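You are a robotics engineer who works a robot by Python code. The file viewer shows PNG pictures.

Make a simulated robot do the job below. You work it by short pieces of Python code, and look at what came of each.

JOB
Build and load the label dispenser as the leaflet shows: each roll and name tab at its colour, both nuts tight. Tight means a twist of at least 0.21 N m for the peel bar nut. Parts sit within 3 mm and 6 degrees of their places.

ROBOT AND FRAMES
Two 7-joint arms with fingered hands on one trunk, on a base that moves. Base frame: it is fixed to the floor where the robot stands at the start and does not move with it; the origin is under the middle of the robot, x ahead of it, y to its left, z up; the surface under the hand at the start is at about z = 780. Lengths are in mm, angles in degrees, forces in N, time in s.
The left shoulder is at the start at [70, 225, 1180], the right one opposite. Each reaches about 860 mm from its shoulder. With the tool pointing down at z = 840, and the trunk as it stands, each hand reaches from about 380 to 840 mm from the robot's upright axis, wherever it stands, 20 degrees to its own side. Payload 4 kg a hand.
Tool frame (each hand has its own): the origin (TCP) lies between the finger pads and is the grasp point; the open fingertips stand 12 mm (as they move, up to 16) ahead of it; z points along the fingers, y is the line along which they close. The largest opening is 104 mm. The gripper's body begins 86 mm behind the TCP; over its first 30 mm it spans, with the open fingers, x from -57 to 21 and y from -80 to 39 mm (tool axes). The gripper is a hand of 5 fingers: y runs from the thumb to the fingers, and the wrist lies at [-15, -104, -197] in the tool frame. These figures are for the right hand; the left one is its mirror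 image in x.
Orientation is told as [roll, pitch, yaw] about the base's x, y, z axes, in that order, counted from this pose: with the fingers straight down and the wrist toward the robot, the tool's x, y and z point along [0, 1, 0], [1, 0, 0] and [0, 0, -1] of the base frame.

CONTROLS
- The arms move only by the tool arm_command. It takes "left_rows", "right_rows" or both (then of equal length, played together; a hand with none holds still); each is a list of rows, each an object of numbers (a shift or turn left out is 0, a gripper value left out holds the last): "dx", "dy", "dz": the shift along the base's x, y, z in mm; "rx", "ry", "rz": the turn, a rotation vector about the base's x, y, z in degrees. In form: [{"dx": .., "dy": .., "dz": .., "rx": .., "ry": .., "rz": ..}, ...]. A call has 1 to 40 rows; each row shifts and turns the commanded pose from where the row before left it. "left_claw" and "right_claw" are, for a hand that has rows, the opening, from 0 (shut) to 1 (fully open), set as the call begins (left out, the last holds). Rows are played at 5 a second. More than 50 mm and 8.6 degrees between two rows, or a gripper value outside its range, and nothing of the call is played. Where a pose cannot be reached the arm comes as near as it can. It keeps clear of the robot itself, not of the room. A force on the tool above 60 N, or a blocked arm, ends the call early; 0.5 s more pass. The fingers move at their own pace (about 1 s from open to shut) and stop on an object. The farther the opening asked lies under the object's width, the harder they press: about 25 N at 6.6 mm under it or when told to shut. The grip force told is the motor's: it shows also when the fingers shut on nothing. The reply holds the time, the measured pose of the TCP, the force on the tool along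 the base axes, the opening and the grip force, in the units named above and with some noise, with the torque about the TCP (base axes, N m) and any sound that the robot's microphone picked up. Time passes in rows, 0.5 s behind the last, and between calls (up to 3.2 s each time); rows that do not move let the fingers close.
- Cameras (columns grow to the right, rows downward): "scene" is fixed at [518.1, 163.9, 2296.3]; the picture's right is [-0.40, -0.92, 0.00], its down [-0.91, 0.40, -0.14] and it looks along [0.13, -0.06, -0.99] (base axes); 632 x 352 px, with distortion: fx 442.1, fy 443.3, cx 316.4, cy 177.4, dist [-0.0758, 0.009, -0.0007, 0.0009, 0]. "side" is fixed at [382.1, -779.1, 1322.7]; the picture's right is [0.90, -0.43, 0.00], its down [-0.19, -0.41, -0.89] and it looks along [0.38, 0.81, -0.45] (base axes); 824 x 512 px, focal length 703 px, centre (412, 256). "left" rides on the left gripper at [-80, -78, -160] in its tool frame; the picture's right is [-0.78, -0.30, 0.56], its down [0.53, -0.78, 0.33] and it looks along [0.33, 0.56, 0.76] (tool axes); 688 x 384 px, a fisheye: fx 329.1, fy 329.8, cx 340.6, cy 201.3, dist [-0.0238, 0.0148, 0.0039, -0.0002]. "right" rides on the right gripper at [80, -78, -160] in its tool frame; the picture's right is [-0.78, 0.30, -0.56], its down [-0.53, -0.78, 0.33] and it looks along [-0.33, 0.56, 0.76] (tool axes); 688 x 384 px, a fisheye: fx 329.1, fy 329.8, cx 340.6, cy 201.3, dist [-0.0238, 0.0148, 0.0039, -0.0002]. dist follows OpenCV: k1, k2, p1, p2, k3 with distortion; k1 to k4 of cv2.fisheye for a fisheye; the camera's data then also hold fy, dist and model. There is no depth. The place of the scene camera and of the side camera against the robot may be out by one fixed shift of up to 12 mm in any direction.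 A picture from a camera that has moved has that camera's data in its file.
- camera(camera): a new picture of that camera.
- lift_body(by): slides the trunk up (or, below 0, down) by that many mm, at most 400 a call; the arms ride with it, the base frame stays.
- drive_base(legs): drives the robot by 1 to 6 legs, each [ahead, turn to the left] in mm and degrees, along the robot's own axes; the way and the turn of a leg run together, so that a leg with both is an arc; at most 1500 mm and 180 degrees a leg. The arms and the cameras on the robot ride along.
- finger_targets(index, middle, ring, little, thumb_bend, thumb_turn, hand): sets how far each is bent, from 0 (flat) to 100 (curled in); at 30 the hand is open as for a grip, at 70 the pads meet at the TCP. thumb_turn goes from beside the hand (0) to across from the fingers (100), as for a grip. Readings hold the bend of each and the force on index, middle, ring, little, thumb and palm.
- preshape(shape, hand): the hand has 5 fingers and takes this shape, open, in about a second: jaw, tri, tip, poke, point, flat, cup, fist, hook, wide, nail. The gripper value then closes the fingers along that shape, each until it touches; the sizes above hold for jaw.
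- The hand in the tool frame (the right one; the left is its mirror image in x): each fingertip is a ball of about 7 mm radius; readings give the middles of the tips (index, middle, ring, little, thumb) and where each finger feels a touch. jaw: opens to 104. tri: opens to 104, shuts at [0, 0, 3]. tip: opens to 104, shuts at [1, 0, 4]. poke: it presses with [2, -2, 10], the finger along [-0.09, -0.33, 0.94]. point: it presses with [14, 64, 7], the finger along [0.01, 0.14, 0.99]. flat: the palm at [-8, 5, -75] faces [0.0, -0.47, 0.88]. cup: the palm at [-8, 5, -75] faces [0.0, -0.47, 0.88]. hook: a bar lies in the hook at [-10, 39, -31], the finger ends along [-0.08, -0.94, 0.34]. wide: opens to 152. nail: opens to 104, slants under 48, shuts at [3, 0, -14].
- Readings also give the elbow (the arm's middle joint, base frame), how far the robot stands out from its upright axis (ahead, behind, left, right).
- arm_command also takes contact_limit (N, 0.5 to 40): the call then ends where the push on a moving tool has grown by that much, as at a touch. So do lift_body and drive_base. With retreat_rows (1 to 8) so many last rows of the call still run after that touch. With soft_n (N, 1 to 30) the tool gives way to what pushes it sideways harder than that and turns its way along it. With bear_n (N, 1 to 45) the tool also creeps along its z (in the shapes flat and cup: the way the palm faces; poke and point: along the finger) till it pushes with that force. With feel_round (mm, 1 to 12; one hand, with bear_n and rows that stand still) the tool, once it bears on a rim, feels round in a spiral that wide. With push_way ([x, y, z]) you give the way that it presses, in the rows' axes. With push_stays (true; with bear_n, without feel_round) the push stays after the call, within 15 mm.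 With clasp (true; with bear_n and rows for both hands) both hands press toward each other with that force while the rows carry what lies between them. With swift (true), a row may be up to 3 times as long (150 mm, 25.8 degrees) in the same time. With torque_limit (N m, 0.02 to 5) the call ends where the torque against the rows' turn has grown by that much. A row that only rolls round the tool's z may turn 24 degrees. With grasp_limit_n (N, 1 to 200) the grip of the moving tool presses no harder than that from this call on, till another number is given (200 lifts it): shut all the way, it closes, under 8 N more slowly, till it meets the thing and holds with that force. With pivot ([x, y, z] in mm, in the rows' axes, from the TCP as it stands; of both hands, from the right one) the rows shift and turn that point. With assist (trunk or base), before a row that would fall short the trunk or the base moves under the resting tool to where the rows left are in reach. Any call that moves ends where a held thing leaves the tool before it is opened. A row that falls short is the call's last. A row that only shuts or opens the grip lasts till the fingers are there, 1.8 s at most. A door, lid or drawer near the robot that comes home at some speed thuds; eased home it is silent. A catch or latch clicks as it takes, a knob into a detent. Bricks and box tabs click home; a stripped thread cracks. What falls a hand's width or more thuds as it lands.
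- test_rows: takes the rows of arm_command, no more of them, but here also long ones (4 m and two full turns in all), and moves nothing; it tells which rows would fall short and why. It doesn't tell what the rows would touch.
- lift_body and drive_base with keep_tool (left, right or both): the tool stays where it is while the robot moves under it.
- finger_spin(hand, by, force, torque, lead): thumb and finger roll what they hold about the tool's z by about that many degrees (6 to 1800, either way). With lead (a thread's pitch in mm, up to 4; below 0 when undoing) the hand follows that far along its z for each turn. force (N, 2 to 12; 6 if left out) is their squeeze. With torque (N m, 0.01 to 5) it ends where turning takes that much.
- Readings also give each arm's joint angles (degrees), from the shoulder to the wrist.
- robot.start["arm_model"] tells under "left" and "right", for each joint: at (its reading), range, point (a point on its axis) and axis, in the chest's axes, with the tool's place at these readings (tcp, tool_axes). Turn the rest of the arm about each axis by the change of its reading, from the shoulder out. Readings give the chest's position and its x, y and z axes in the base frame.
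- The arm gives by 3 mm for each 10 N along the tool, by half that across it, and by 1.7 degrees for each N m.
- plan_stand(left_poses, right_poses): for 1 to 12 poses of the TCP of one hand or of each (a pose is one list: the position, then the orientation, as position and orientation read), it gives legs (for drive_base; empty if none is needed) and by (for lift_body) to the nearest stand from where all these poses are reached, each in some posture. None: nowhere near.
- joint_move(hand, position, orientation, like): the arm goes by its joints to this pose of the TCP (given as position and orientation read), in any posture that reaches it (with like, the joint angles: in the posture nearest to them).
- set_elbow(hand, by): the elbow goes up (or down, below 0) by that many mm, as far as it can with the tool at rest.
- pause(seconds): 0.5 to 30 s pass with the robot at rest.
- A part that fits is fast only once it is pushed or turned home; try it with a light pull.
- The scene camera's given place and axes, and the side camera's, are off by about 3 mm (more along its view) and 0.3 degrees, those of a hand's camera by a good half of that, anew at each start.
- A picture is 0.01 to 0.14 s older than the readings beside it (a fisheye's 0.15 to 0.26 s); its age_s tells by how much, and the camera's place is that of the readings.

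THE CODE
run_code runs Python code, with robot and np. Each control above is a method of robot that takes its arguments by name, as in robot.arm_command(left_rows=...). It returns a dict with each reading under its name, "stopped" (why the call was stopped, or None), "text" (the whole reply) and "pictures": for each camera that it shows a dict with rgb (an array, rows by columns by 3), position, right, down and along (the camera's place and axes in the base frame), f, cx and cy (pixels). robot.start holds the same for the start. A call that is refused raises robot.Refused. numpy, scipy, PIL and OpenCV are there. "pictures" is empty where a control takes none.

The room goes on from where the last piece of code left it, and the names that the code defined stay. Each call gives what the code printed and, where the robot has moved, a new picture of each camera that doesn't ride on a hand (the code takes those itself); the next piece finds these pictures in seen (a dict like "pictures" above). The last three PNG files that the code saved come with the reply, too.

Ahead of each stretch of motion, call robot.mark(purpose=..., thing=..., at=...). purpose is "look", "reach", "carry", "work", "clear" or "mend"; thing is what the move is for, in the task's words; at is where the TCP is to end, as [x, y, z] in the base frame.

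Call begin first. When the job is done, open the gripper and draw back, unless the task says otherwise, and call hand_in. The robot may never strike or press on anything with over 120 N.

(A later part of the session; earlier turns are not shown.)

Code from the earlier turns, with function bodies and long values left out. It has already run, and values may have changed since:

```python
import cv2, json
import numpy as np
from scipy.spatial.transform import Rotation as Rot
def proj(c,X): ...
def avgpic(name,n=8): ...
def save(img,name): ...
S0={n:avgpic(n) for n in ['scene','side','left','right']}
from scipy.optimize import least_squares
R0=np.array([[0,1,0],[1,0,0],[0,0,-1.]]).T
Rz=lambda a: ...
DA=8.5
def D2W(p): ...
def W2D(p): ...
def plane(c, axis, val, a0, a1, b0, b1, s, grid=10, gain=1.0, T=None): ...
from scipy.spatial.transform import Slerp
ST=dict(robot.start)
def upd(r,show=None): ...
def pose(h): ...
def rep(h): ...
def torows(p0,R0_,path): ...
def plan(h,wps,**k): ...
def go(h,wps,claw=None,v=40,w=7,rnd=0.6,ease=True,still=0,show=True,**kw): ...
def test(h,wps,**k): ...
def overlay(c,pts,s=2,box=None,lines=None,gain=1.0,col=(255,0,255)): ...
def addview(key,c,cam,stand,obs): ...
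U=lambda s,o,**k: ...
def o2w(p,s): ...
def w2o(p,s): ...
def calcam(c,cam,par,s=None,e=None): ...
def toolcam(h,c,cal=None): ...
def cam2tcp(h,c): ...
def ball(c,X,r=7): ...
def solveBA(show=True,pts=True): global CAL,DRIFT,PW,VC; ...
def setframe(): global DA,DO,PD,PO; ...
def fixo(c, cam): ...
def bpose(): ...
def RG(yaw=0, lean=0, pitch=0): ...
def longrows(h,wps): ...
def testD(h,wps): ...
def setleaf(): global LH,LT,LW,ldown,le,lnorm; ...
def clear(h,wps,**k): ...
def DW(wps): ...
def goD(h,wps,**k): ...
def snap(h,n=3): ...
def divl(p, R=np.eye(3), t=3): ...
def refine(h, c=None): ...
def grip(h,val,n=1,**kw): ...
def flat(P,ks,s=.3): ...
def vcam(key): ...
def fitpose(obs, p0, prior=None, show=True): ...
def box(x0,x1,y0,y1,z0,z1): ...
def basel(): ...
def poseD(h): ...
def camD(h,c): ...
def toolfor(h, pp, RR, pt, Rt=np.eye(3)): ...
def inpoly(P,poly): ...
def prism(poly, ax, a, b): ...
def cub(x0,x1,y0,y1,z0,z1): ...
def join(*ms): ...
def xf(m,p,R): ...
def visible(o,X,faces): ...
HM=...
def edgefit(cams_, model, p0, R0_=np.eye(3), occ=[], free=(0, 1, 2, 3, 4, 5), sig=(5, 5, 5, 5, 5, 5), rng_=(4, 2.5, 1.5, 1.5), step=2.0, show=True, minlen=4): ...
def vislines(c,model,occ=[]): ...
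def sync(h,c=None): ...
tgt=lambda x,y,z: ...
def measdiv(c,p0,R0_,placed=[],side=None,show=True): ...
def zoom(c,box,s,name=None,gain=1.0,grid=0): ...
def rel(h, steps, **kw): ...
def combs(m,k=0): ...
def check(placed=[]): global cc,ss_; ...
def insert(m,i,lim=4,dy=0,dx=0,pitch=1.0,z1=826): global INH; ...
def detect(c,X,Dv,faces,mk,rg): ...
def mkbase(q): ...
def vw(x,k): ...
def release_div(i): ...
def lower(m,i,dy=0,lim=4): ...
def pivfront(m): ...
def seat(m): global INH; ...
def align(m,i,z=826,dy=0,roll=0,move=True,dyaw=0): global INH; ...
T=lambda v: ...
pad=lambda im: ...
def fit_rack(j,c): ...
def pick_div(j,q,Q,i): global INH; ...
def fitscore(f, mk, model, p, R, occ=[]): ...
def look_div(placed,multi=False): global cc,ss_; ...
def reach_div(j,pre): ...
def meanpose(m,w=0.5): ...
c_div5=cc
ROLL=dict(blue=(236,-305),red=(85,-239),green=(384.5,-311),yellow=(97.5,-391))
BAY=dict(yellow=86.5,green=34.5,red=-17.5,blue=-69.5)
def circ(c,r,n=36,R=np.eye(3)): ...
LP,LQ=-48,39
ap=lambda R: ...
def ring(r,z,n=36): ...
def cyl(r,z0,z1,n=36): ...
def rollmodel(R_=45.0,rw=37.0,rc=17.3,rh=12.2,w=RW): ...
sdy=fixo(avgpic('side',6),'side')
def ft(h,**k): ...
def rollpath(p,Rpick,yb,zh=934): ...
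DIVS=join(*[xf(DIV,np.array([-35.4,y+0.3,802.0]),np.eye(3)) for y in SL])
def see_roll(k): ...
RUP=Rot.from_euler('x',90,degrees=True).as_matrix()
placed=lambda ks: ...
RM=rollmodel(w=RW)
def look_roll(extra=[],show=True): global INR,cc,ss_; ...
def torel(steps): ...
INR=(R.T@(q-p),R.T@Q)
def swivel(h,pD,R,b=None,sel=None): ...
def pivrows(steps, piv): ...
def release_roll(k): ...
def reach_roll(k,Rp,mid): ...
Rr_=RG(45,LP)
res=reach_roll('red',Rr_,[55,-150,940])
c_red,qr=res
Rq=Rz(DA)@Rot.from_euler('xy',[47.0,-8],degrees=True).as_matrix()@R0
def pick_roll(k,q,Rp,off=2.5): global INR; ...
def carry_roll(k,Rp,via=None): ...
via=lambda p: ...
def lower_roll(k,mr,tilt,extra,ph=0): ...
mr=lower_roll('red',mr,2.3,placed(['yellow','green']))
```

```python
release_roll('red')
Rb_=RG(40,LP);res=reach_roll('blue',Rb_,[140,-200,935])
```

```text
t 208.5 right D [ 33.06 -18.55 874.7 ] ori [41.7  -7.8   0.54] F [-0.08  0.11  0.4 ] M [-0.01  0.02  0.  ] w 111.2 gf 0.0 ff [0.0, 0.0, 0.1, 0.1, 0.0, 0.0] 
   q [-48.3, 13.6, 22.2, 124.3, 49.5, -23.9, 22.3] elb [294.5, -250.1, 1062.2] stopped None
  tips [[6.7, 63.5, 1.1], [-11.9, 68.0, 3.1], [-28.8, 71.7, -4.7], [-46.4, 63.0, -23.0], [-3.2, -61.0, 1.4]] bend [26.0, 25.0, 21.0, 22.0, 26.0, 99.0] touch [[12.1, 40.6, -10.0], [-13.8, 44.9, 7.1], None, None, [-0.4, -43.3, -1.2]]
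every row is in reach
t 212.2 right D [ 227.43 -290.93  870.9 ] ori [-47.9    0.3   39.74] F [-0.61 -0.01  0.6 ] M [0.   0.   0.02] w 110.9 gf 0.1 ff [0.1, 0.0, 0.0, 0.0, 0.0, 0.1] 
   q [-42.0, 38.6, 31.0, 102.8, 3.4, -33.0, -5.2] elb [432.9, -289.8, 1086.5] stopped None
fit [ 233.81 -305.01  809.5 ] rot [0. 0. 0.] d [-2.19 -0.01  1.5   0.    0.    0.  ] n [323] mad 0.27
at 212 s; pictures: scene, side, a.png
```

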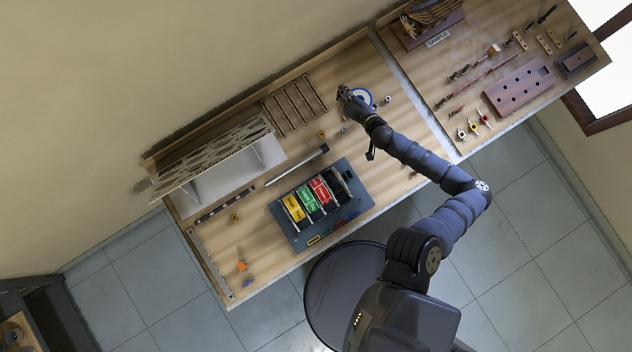

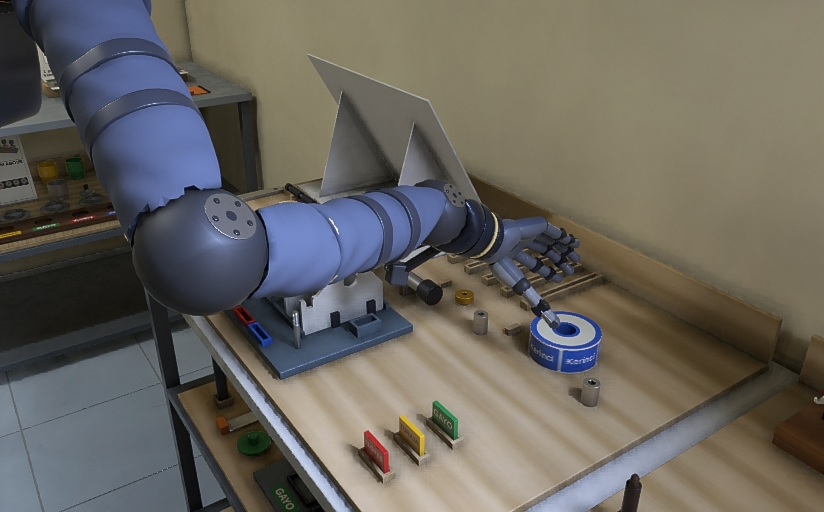

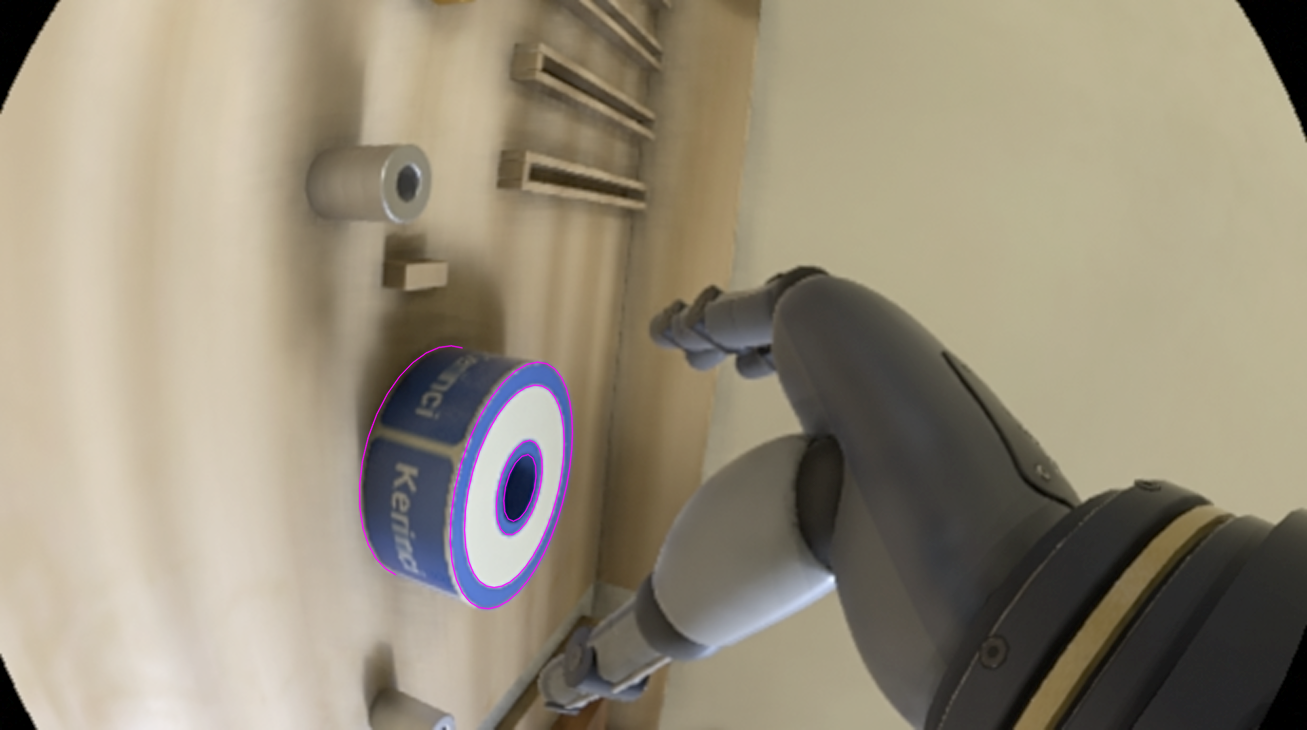

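```python
c_blue,qb=res
Rq=Rz(DA)@Rot.from_euler('xy',[44.0,-6],degrees=True).as_matrix()@R0
via=lambda p:[(p+[0,0,22],Rb_,14),(p+[-10,5,70],RG(37,-42)),([130,-215,935],RG(22,-8)),([62,-135,958],RG(8,28))]
if pick_roll('blue',qb,Rb_) and ST['right_grip_width']>75 and carry_roll('blue',Rb_,via): mr=look_roll(placed(['yellow','green','red']))
```

```text
t 213.6 right D [ 235.21 -303.99  813.2 ] ori [-48.4    0.1   40.34] F [ 0.2  -0.64 -0.8 ] M [ 0.02  0.01 -0.02] w 110.9 gf 0.1 ff [0.1, 0.1, 0.0, 0.0, 0.0, 0.0] 
   q [-34.8, 35.4, 26.4, 90.5, -1.9, -23.7, -6.2] elb [436.7, -262.0, 1058.4] stopped None
t 214.6 right D [ 235.46 -302.4   815.3 ] ori [-48.4   -0.2   40.34] F [-1.68 -1.05  4.4 ] M [ 0.16 -0.11  0.03] w 87.0 gf 20.8 ff [13.9, 6.7, 0.1, 0.1, 21.7, 0.1] 
   q [-35.0, 35.4, 26.5, 90.7, -1.8, -23.5, -6.1] elb [437.3, -261.3, 1059.7] stopped None
  tips [[13.8, 51.5, 5.8], [-12.9, 49.9, 6.7], [-28.8, 71.7, -4.7], [-46.4, 63.0, -23.0], [-1.1, -50.3, 4.1]] bend [34.0, 36.0, 21.0, 22.0, 33.0, 98.0] touch [[11.0, 41.8, -10.8], [-13.2, 44.7, 6.9], None, None, [-0.4, -39.8, -14.8]]
t 218.9 right D [ 31.82 -69.97 946.1 ] ori [44.2  -5.5  -0.16] F [-1.1  -0.54 -1.2 ] M [-0.03  0.01 -0.01] w 86.5 gf 21.7 ff [14.5, 7.4, 0.1, 0.0, 21.9, 0.0] 
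   q [-49.6, 6.5, 42.3, 132.5, 69.9, -42.8, 11.6] elb [260.5, -238.7, 1065.1] stopped None
[0.08, -0.02, -1.81] [[15.0, 51.2, 3.9], [-12.9, 49.9, 6.7], [-28.8, 71.7, -4.7], [-46.4, 63.0, -23.0], [-1.9, -49.0, 4.0]] [[13.4, 40.9, -9.0], [-12.2, 45.5, 7.4], None, None, [-0.9, -39.8, -14.0]]
[35, 36, 99, 40, 102] [ 33.05 -64.92 939.32]
fit [-1.   -1.32  1.93] rot [0. 0. 0.] d [-1.   -1.32  0.93  0.    0.    0.  ] n [863, 1479] mad 0.29
roll rel [ 34.05 -63.6  937.38] axis [0.01, -1.0, -0.023] in tool [-0.04  2.11  8.33] [-0.73  0.01 -0.68]
at 219 s; pictures: scene, side, a.png
```

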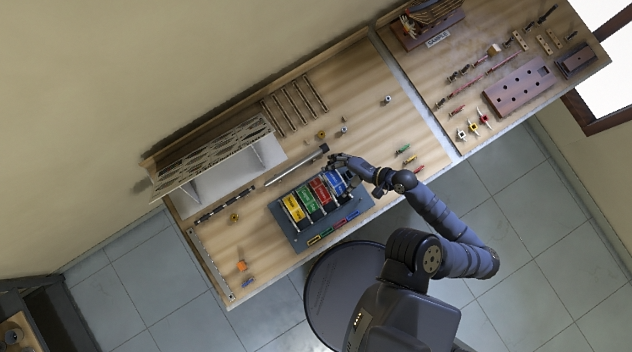

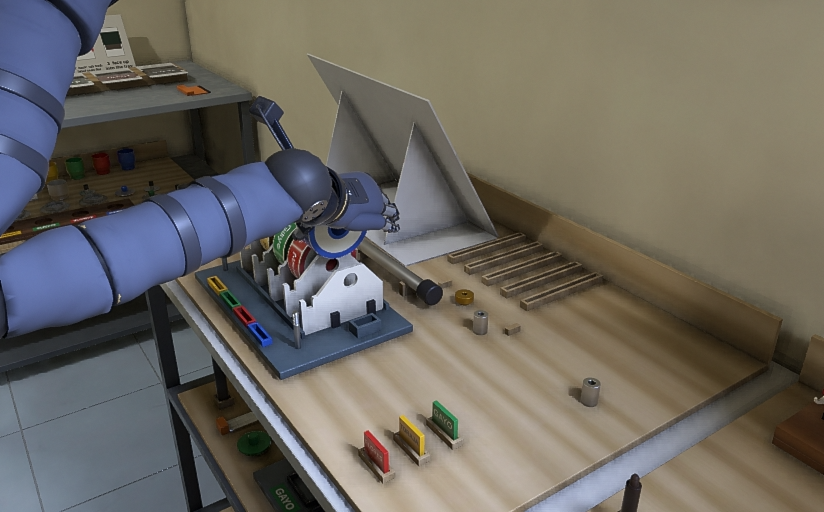

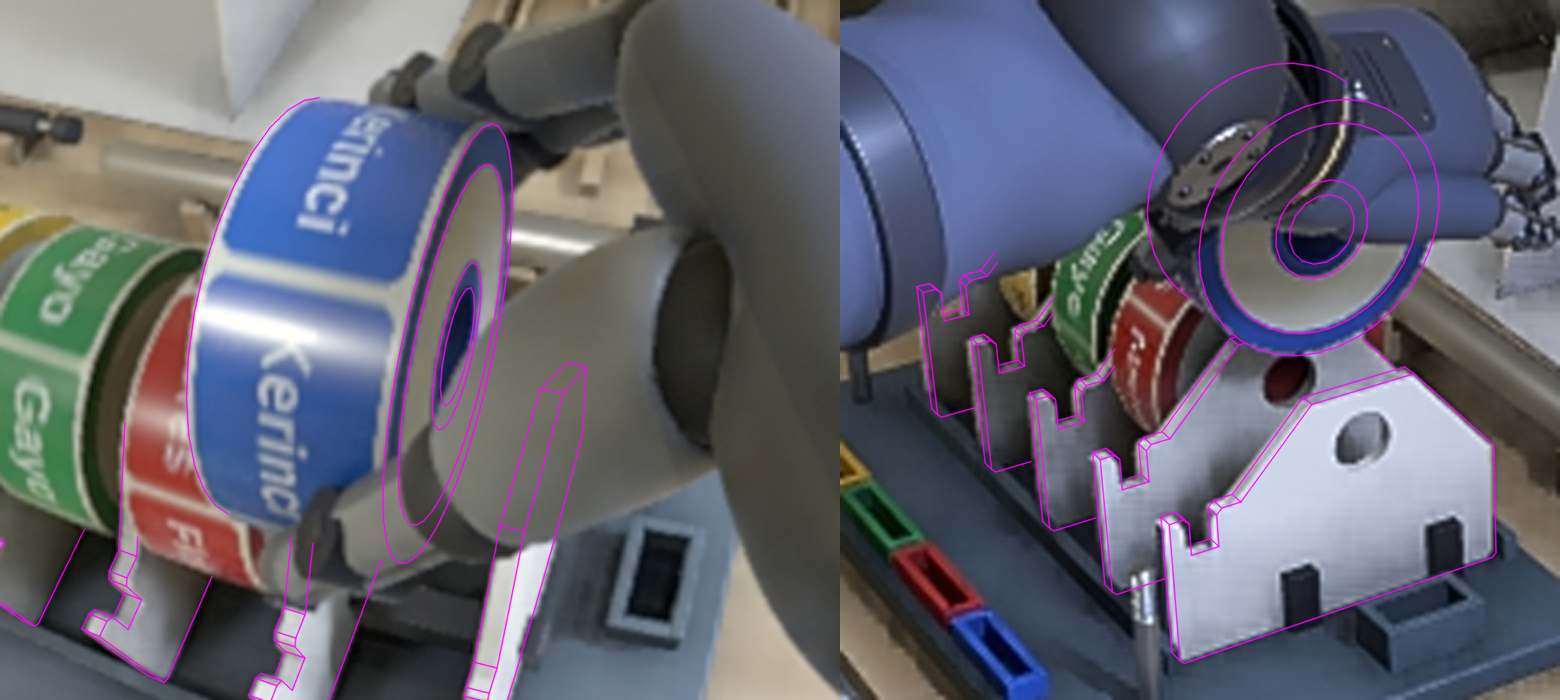

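```python
mr=lower_roll('blue',mr,0.5,placed(['yellow','green','red']))
```

```text
every row is in reach
t 224.1 right D [ 36.37 -75.24 871.5 ] ori [42.2  -6.   -0.36] F [ 0.11 -0.62 -1.3 ] M [-0.01  0.    0.03] w 86.5 gf 22.4 ff [14.8, 7.2, 0.1, 0.0, 21.9, 0.1] 
   q [-50.3, 11.1, 32.3, 120.7, 72.0, -29.5, 3.3] elb [279.5, -250.7, 1067.0] stopped stopped in row 22 (right hand): the force on the tool changed by as much as was asked; the commanded pose now lies on the row's line, as far along as the tool got
meanF [-0.39 -0.16  0.09] [14.6, 7.1, 0.1, 0.0, 22.1, 0.0]
[93, 82, 83, 93, 77] [ 38.81 -67.74 865.37]
fit [-0.06  0.85  0.18] rot [0. 0. 0.] d [-0.06  0.85 -0.82  0.    0.    0.  ] n [996, 978] mad 0.35
roll rel [ 38.86 -68.59 865.19] axis [0.003, -1.0, -0.003] in tool [0.69 2.02 8.2 ] [-0.74  0.01 -0.67]
at 225 s; pictures: scene, side, a.png
```

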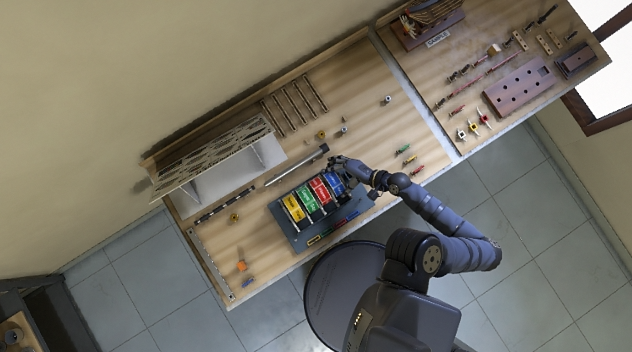

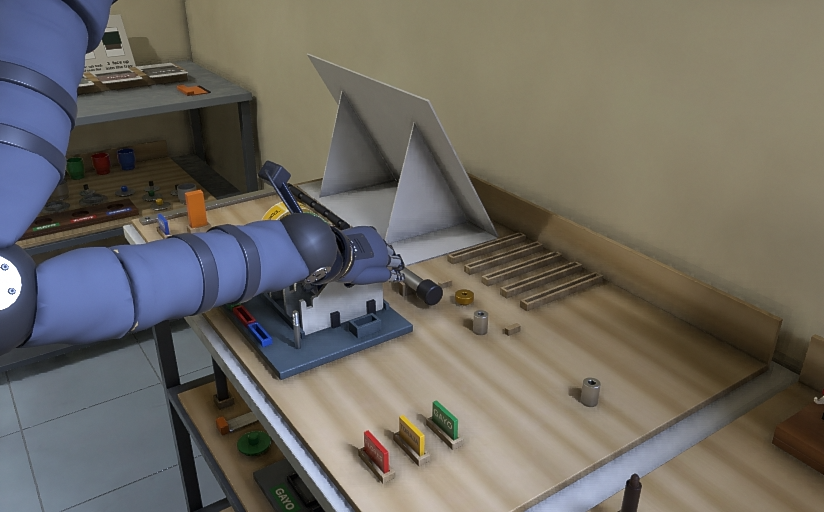

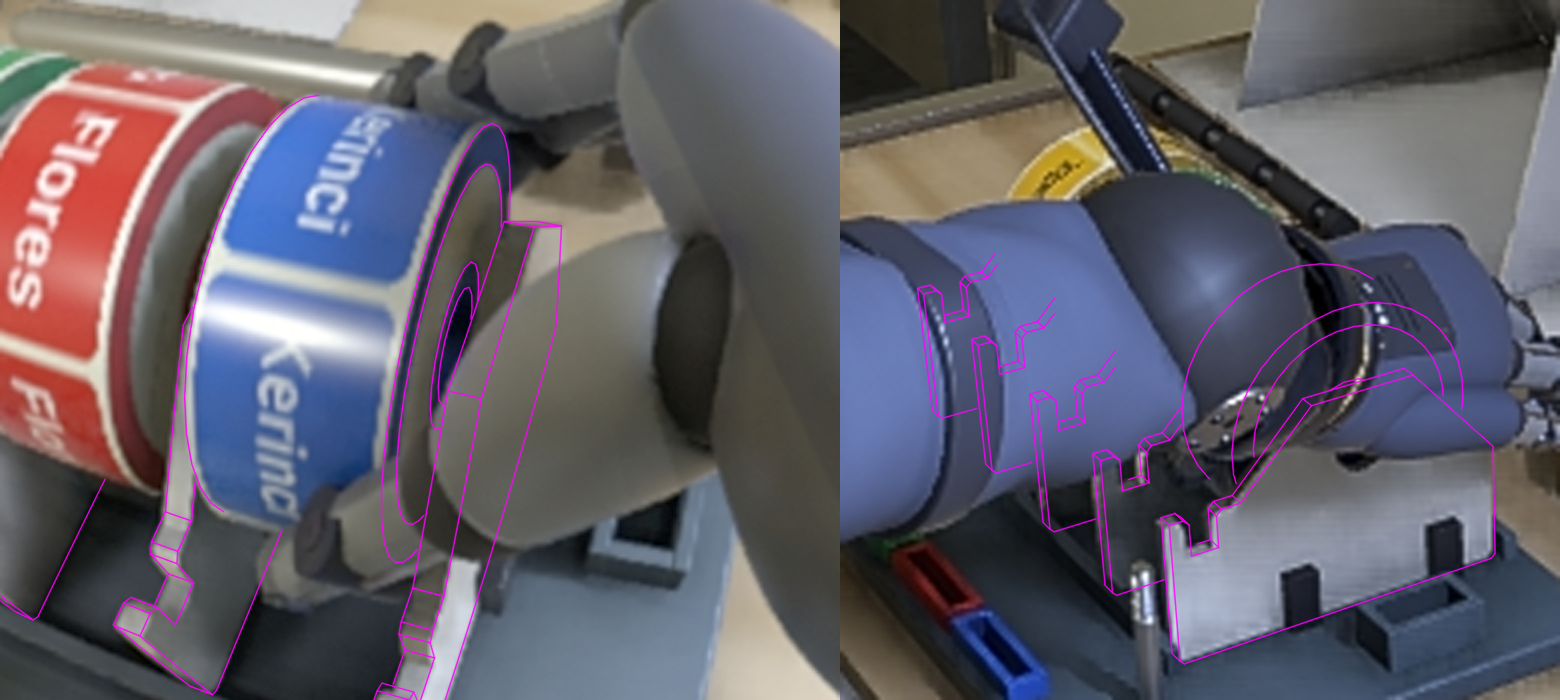

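```python
sd=fixo(avgpic('side',8),'side');sc=fixo(avgpic('scene',8),'scene')
a=plane(fixo(S0['scene'],'scene') if False else sc,'z',820,120,220,-150,430,2.4,grid=20)
b=zoom(sd,(330,215,480,320),8,gain=1.3)
save(a,'a.png');save(b,'b.png')
save(zoom(fixo(c_red,'right'),(170,0,380,150),6,gain=1.2),'c.png')
```

```text
at 225 s; pictures: a.png, b.png, c.png
```

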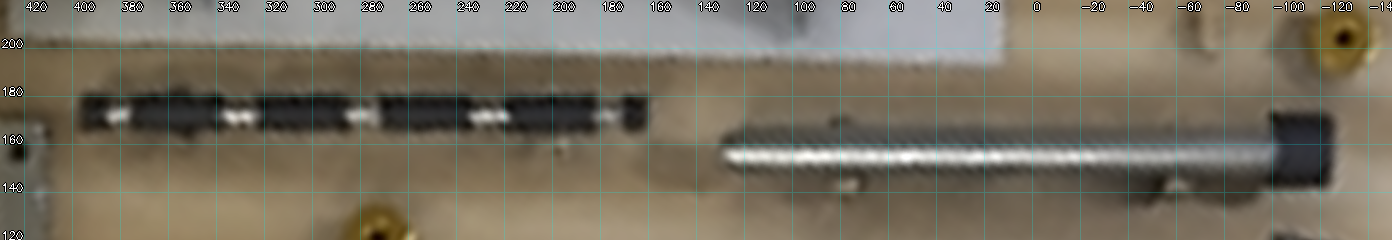

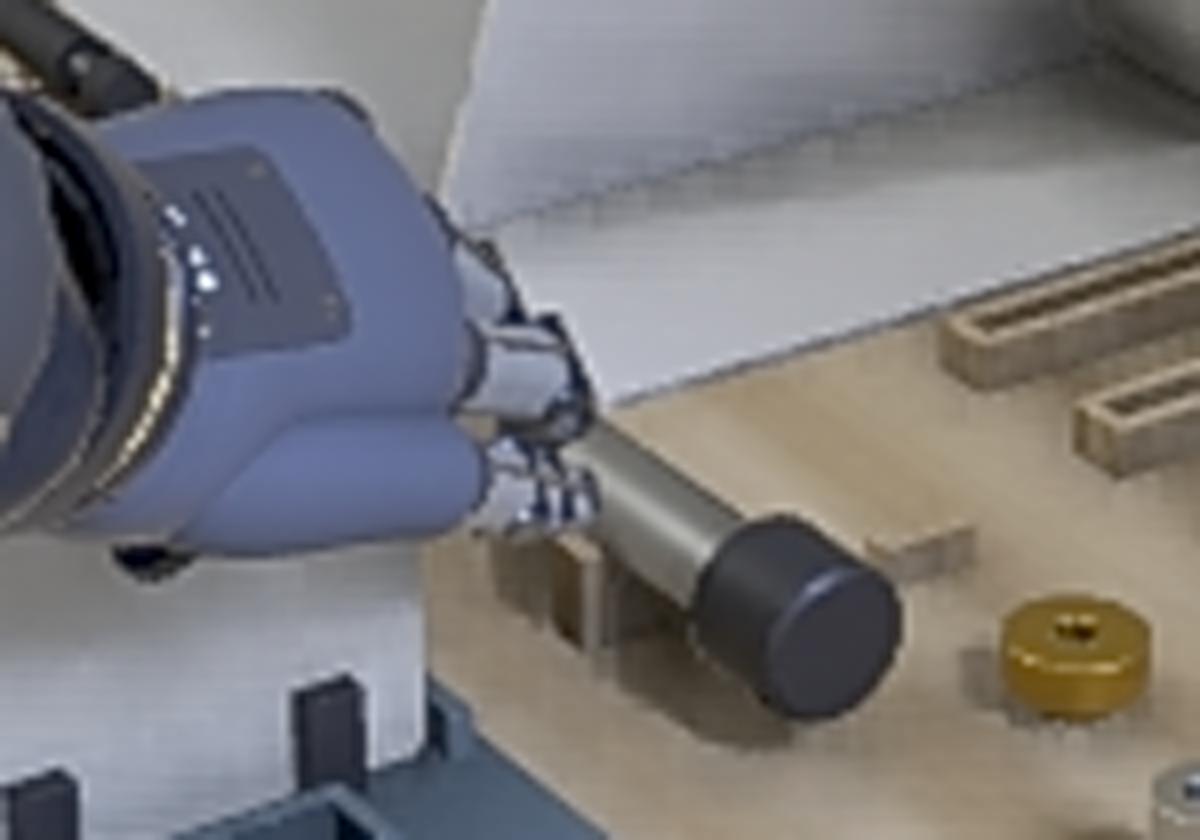

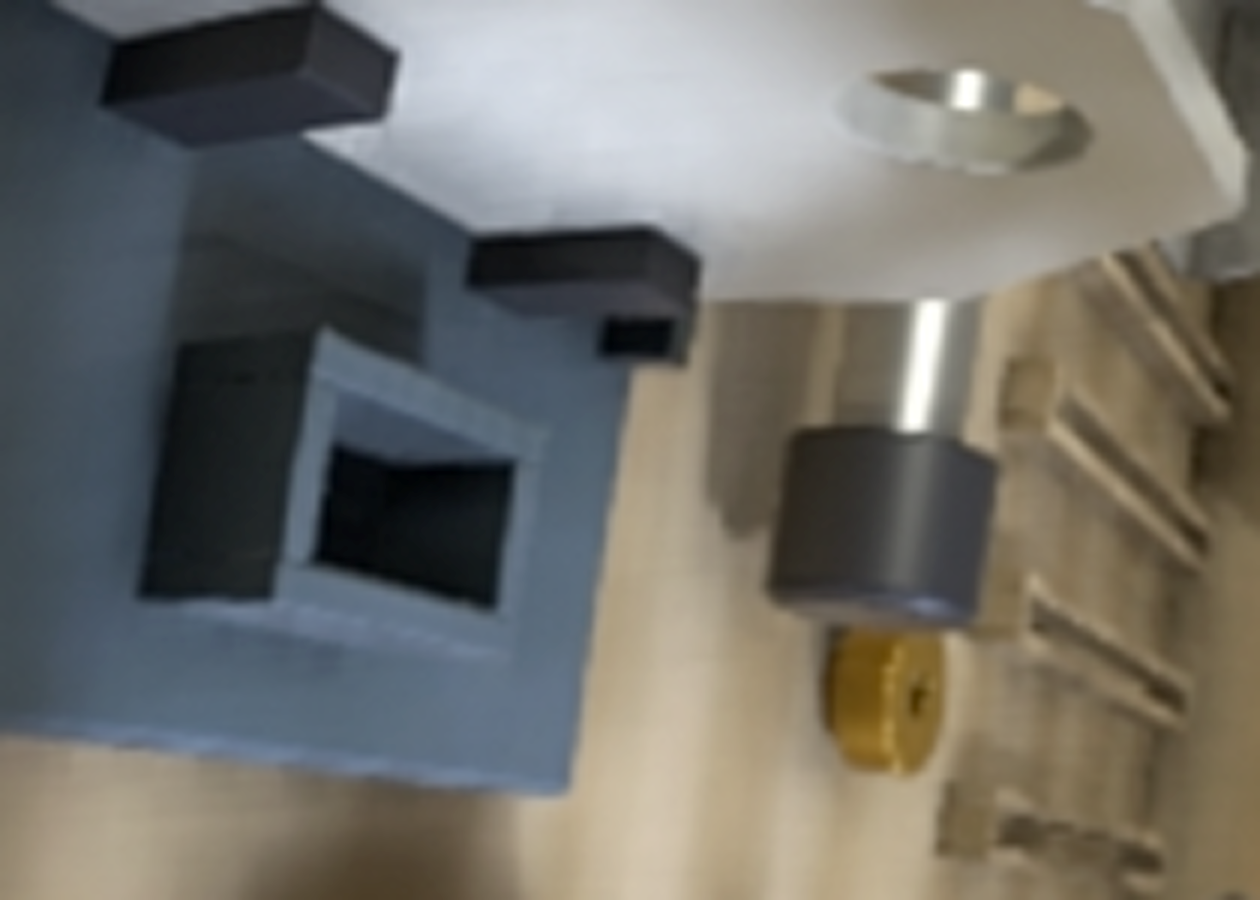

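```python
def basis(a):
    a=np.array(a,float);a/=np.linalg.norm(a);u=np.cross(a,[0,0,1.] if abs(a[2])<.8 else [1.,0,0]);u/=np.linalg.norm(u);return a,u,np.cross(a,u)
def lathe(o,p,a,segs,rings=(),step=2.0,faces=True,ns=None):
    # body of revolution about axis a through p, seen from o. segs: (s0,s1,r0,r1[,n]); rings: (s,r[,n])
    a,u,v=basis(a);X=[];Dv=[];F=[]
    w=(o-p)-((o-p)@a)*a;d=np.linalg.norm(w);w=w/d;t=np.cross(a,w);h=(o-p)@a
    for sg in segs:
        s0,s1,r0,r1=sg[:4];n=sg[4] if len(sg)>4 else 8
        k=(r1-r0)/(s1-s0);cs=np.clip((r0+k*(h-s0))/d,-.99,.99);sn=np.sqrt(1-cs*cs);f=(np.arange(n)+.5)/n
        for sgn in(1,-1):
            e=cs*w+sgn*sn*t;A=p+a*s0+r0*e;B=p+a*s1+r1*e;X.append(A+(B-A)*f[:,None]);Dv.append(np.tile((B-A)/np.linalg.norm(B-A),(n,1)))
        if faces:
            th=np.linspace(0,2*np.pi,17)[:-1];E=np.cos(th)[:,None]*u+np.sin(th)[:,None]*v;A=p+a*s0+.97*r0*E;B=p+a*s1+.97*r1*E
            F+=[A,B]+[np.array([A[i],A[(i+1)%16],B[(i+1)%16],B[i]]) for i in range(16)]
    for rg in rings:
        s,r=rg[:2];n=rg[2] if len(rg)>2 else 32;th=np.linspace(0,2*np.pi,n+1)[:-1]
        X.append(p+a*s+r*(np.cos(th)[:,None]*u+np.sin(th)[:,None]*v));Dv.append(-np.sin(th)[:,None]*u+np.cos(th)[:,None]*v)
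    return np.vstack(X),np.vstack(Dv),F
def pfit(cams_,Fn,x0,sig,occ=[],rng_=(4,2.5,1.5,1.5),show=True):
    # Fn(x,o,faces)->(X,Dv,F) in D; sig 0 = fixed
    x0=np.array(x0,float);sig=np.array(sig,float);fr=np.where(sig>0)[0];x=x0.copy();O=[W2D(c['position']) for c,_,_ in cams_]
    for rg in rng_:
        data=[]
        for (c,mk,w),o in zip(cams_,O):
            X,Dv,F=Fn(x,o,True)
            try: i,u,n,g=detect(c,X,Dv,F+occ,mk,rg);data.append((c,o,i,u,n,g*w))
            except cv2.error: pass
        def rs_(y):
            z=x0.copy();z[fr]=y
            return np.concatenate([np.sum((proj(c,D2W(Fn(z,o,False)[0][i]))-u)*n,1)*w for c,o,i,u,n,w in data if len(i)]+[(y-x0[fr])/sig[fr]])
        s=least_squares(rs_,x[fr],loss='cauchy',f_scale=.5 if rg<3 else 1.2);x[fr]=s.x
    pfit.score=float(sum((d[5]).sum() for d in data)-0);pfit.res=s.fun
    if show: print('pfit',x.round(2),'n',[len(d[2]) for d in data],'mad %.2f'%np.median(abs(s.fun)))
    return x
def pdraw(c,Fn,x,box,s,occ=[],gain=1.3,extra=None):
    o=W2D(c['position']);X,Dv,F=Fn(x,o,True);v=visible(o,X,F+occ)
    return overlay(c,None,s,box,[D2W([a-.6*d,a+.6*d]) for a,d in zip(X[v],Dv[v])]+(extra or []),gain)
def hcat(*ims):
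    H=max(i.shape[0] for i in ims);return np.hstack([np.vstack([i,np.zeros((H-i.shape[0],i.shape[1],3),np.uint8)]) for i in ims])
def axdir(yaw,pit): return np.array([-np.sin(np.radians(yaw)),np.cos(np.radians(yaw)),np.sin(np.radians(pit))])
def AXF(x,o,faces):
    # x: knob shoulder point (3), yaw, pitch, shaft r, length, taper length, tip r, knob r, knob length
    r,L,tl,rt,rk,lk=x[5:11]
    return lathe(o,x[:3],axdir(x[3],x[4]),[(0,L-tl,r,r,60),(L-tl,L,r,rt,3),(-lk,0,rk,rk,10)],[(0,rk),(-lk,rk),(L,rt,12)],faces=faces)
ROLLS=sum([xf(RM,np.array([38,BAY[k],864]),RUP)[0] for k in BAY],[])
f1=fixo(cc,'right');f2=fixo(c_red,'right');f3=fixo(c_div5,'right');sdy_=sdy
xa=pfit([(f1,HM['roll'],1),(f2,HM['open'],1),(f3,HM['closed'],1),(sdy,None,1),(sd,None,.5),(sc,None,1)],AXF,[157.5,-99,820,0,0,8.7,228,5,6,15,25],[3,3,4,1,.3,1,3,2,1.5,1,2],occ=DIVS[0]+ROLLS)
save(hcat(pdraw(f1,AXF,xa,(190,135,370,200),6),),'a.png');save(hcat(pdraw(sd,AXF,xa,(370,240,460,320),8),pdraw(f2,AXF,xa,(285,30,355,115),8)),'b.png');save(pdraw(sc,AXF,xa,(250,130,345,200),12),'c.png')
```

```text
pfit [157.69 -99.   816.11   3.68   5.39   9.23 221.57   5.34   6.03  14.68  25.12] n [81, 48, 53, 92, 133, 138] mad 0.37
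at 225 s; pictures: a.png, b.png, c.png
```

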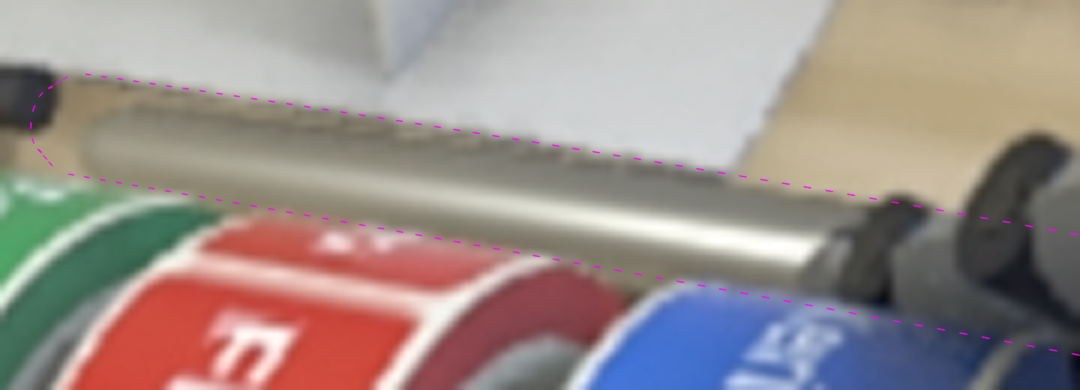

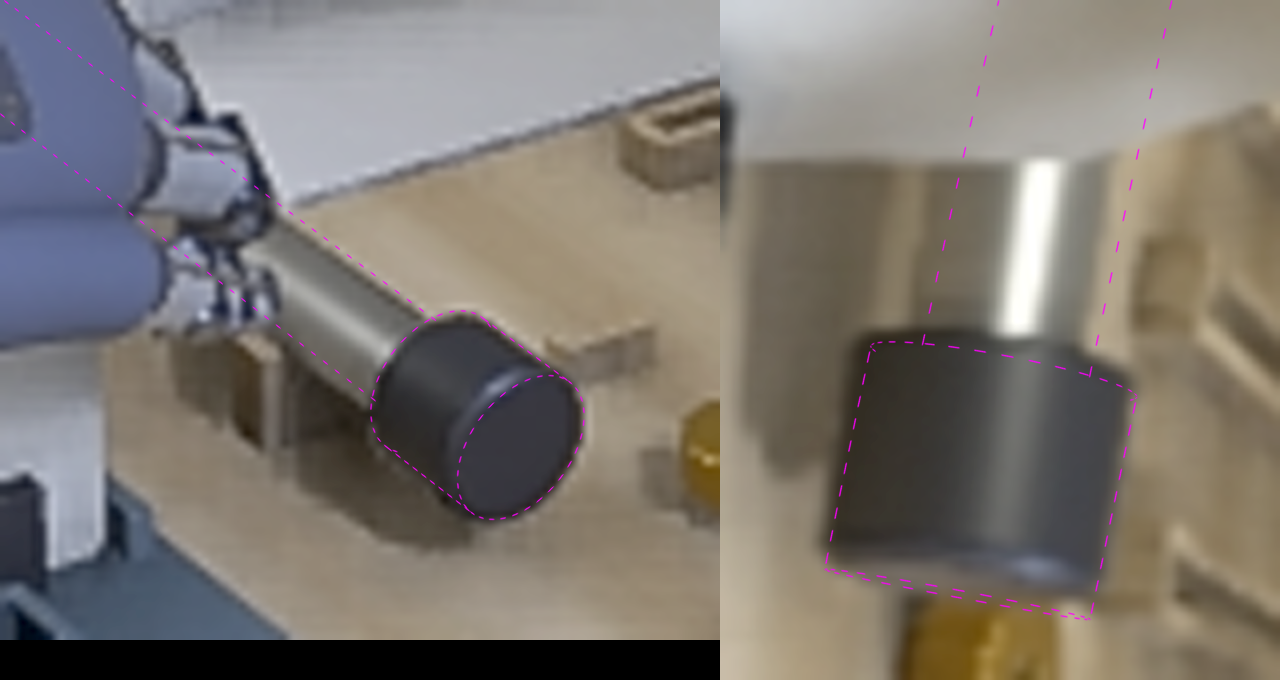

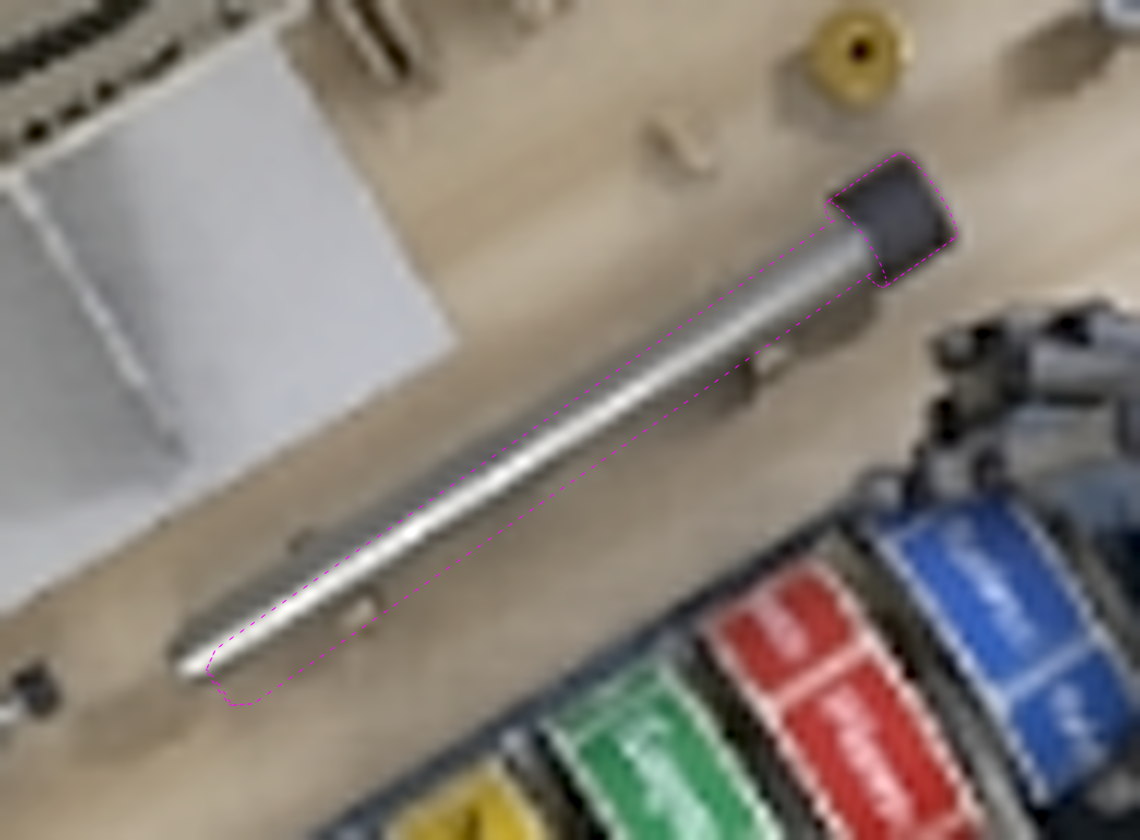

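```python
xa=pfit([(f1,HM['roll'],1),(f2,HM['open'],1),(f3,HM['closed'],1),(sdy,None,1),(sd,None,.5),(sc,None,1)],AXF,[157.5,-99,816.3,0,0,8.5,229,8,5.5,15,25.5],[3,3,4,0,0,0,0,0,0,1,2],occ=DIVS[0]+ROLLS,rng_=(2.5,1.5,1.5))
save(np.vstack([pdraw(f1,AXF,xa,(190,135,370,200),6),pdraw(sc,AXF,xa,(250,135,340,195),12)]),'a.png');save(hcat(pdraw(sdy,AXF,xa,(330,215,420,300),8),pdraw(f3,AXF,xa,(285,310,355,380),8)),'b.png')
```

```text
pfit [160.07 -99.38 813.69   0.     0.     8.5  229.     8.     5.5   15.44  23.49] n [72, 62, 74, 82, 128, 166] mad 0.38
at 225 s; pictures: a.png, b.png
```

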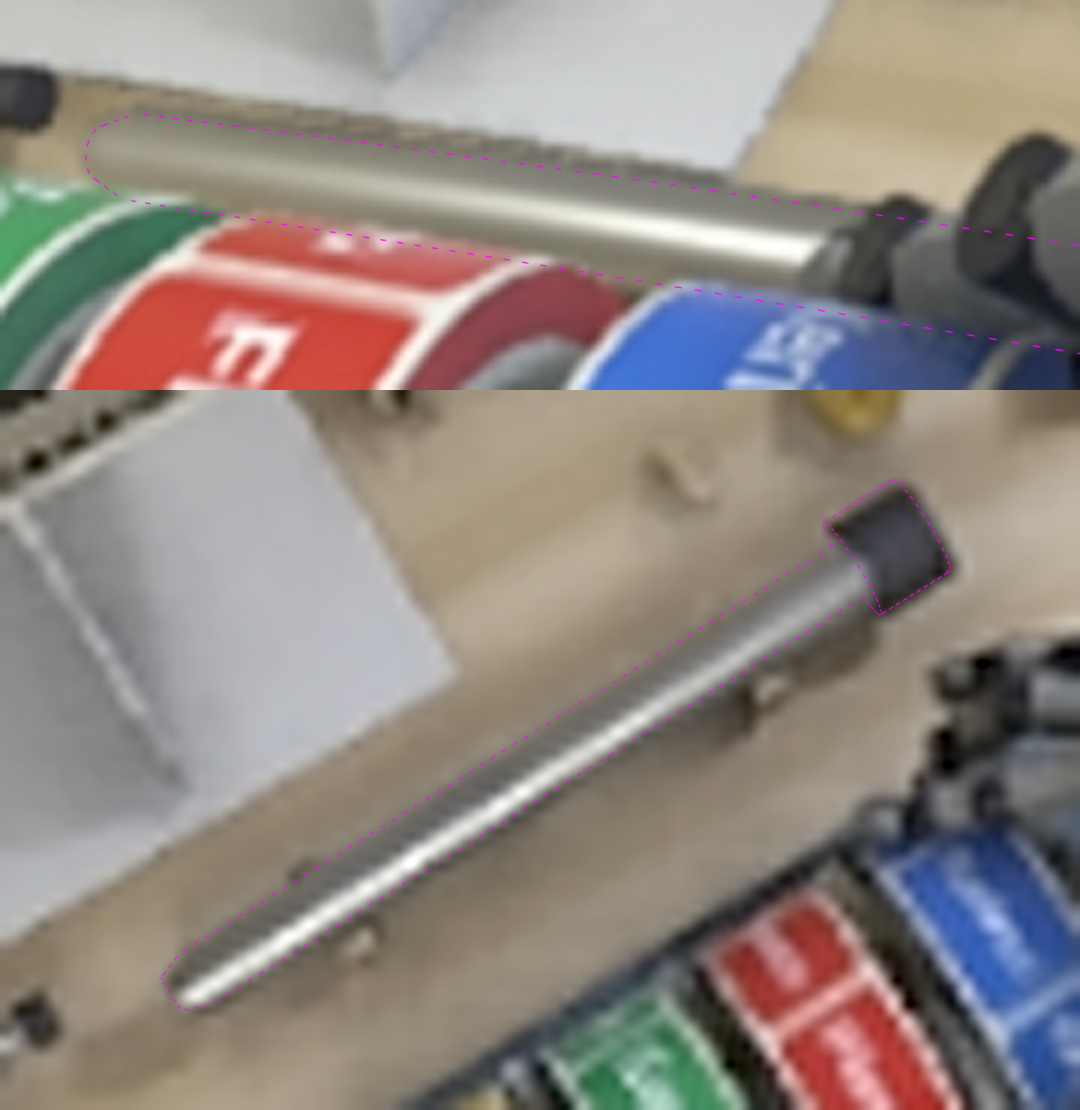

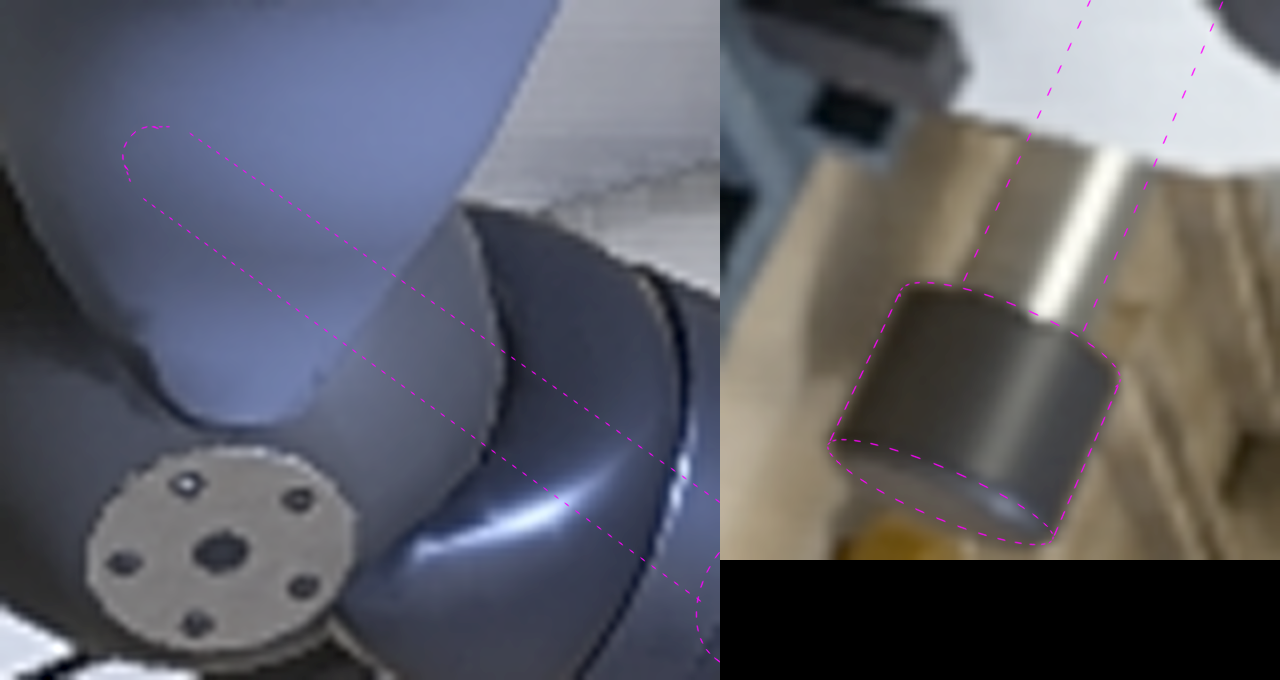

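```python
release_roll('blue');p,R=poseD('right')
Ra=RG(0,12)
goD('right',[(p+[0,-3,35],None,20),(p+[12,-6,72],RG(0,36))],rnd=0.4,show=False)
robot.mark(purpose='reach',thing='axle',at=D2W([158.5,-8,818]).round().tolist())
wp=[([120,-45,935],RG(0,22)),([158.5,-16,862],Ra)]
print(robot.test_rows(right_rows=plan('right',DW(wp+[([158.5,-8,818],Ra),([158.5,-8,866],Ra),([140,-250,866],Ra),([38,-260,866],Ra),([38,-116,866],Ra)])))['text'].split('\nright fingertips')[0]);clear('right',DW(wp))
goD('right',wp,claw=0.45,v=30,rnd=0.5,still=2);print(ST['right_fingertips'])
c_ax=sync('right',snap('right',5));f=fixo(c_ax,'right');sd=fixo(avgpic('side',6),'side')
xa0=np.array([158.5,-99,815.8,0,0,9,229,8,5.8,15.2,24.5])
save(pdraw(f,AXF,xa0,(0,0,688,384),2),'a.png')
```

```text
t 225.8 right D [ 36.6  -75.07 871.4 ] ori [42.2  -5.9  -0.46] F [-0.68  0.21  0.7 ] M [0.02 0.02 0.01] w 110.2 gf 0.1 ff [0.0, 0.1, 0.0, 0.0, 0.0, 0.0] 
   q [-50.2, 11.1, 32.3, 120.7, 71.9, -29.5, 3.3] elb [279.5, -250.7, 1067.0] stopped None
  tips [[7.5, 63.3, 0.7], [-11.2, 67.1, 2.3], [-28.8, 71.7, -4.7], [-46.4, 63.0, -23.0], [-2.5, -60.7, 0.8]] bend [26.0, 25.0, 21.0, 22.0, 22.0, 99.0] touch [[12.8, 40.7, -10.5], [-13.0, 45.4, 6.9], None, None, [-0.7, -40.0, -15.0]]
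every row is in reach
rows 6 min leaflet,wall clearance, lowest z [ 93.28 235.5  849.39] [5 5 5]
t 229.0 right D [156.86 -18.41 861.9 ] ori [12.   -0.2   0.14] F [ 0.45 -0.37  0.4 ] M [-0.03 -0.02 -0.01] w 46.9 gf 0.1 ff [0.0, 0.0, 0.0, 0.1, 0.0, 0.1] 
   q [-17.7, 25.9, 14.3, 116.7, 14.5, -66.4, 42.9] elb [446.0, -182.0, 1000.6] stopped None
[[6.1, 29.7, 3.8], [-11.2, 31.0, 4.3], [-28.5, 31.0, 0.4], [-42.3, 32.4, -11.6], [0.1, -30.7, 2.7]]
at 229 s; pictures: scene, side, a.png
```

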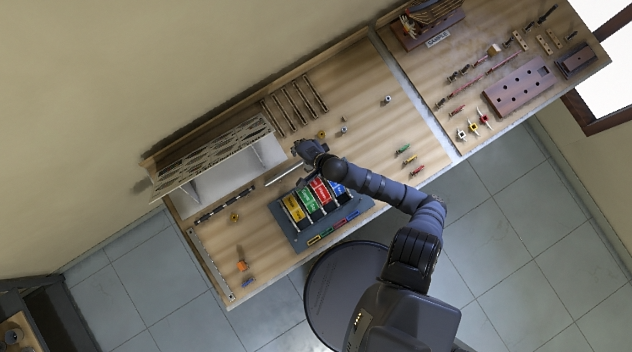

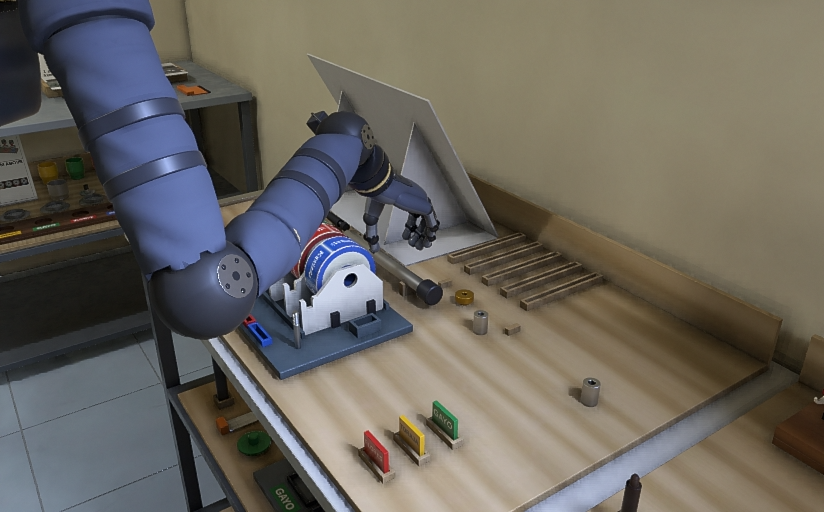

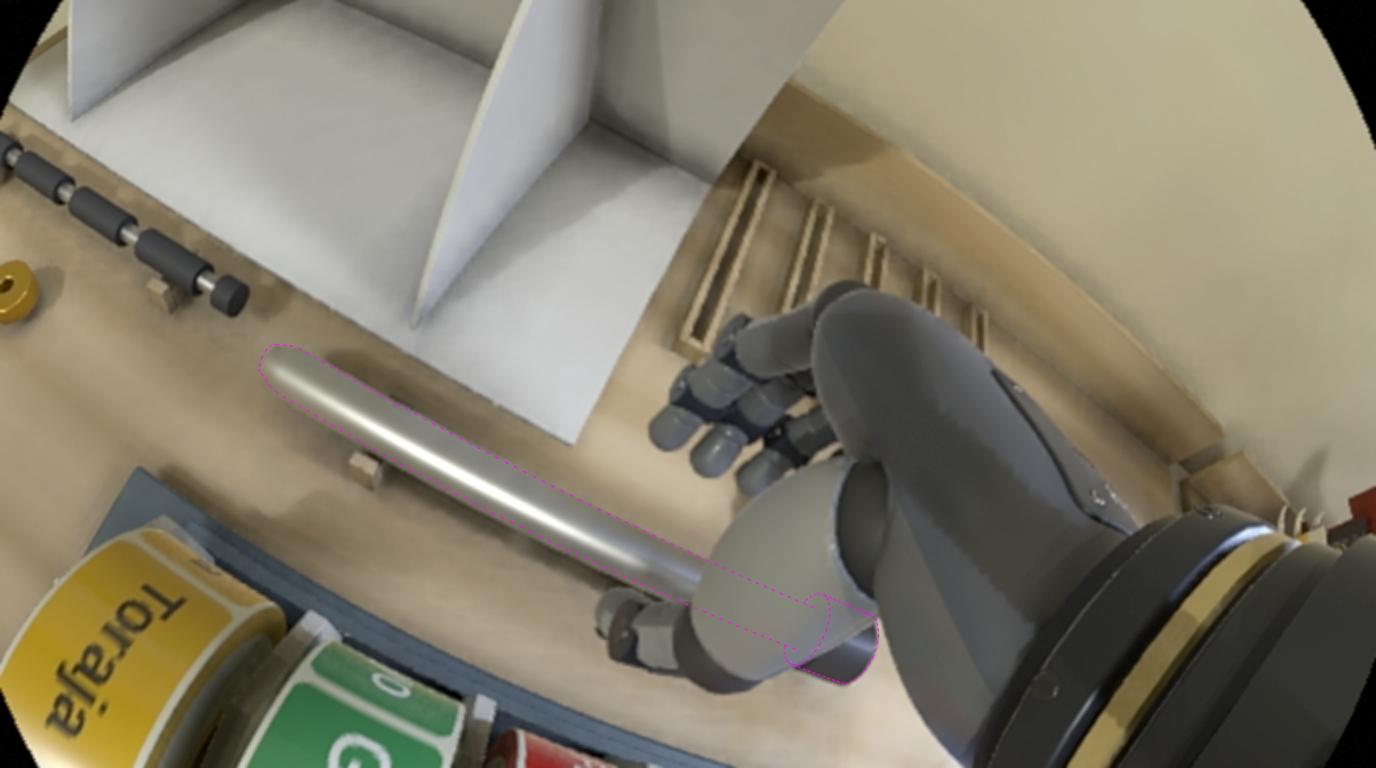

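```python
HM['half']=np.array([(688,262),(570,258),(520,200),(470,150),(425,135),(400,150),(360,155),(320,205),(325,230),(365,252),(345,285),(340,295),(295,292),(295,325),(345,345),(380,348),(436,305),(445,340),(480,384),(688,384)],float)
xa=pfit([(f,HM['half'],1),(sd,None,.5),(f1,HM['roll'],.5)],AXF,xa0,[2,2,1.5,.3,0,.5,2,0,0,0,0],occ=DIVS[0]+ROLLS,rng_=(2,1.5,1.5))
save(hcat(pdraw(f,AXF,xa,(120,160,190,225),10,gain=1),zoom(f,(120,160,190,225),10)),'a.png')
print(W2D(ST['right_elbow']))
```

```text
pfit [157.66 -99.49 814.82  -0.27   0.    10.05 228.72   8.     5.8   15.2   24.5 ] n [121, 155, 40] mad 0.15
[-198.19 -251.62 1000.6 ]
at 229 s; pictures: a.png
```

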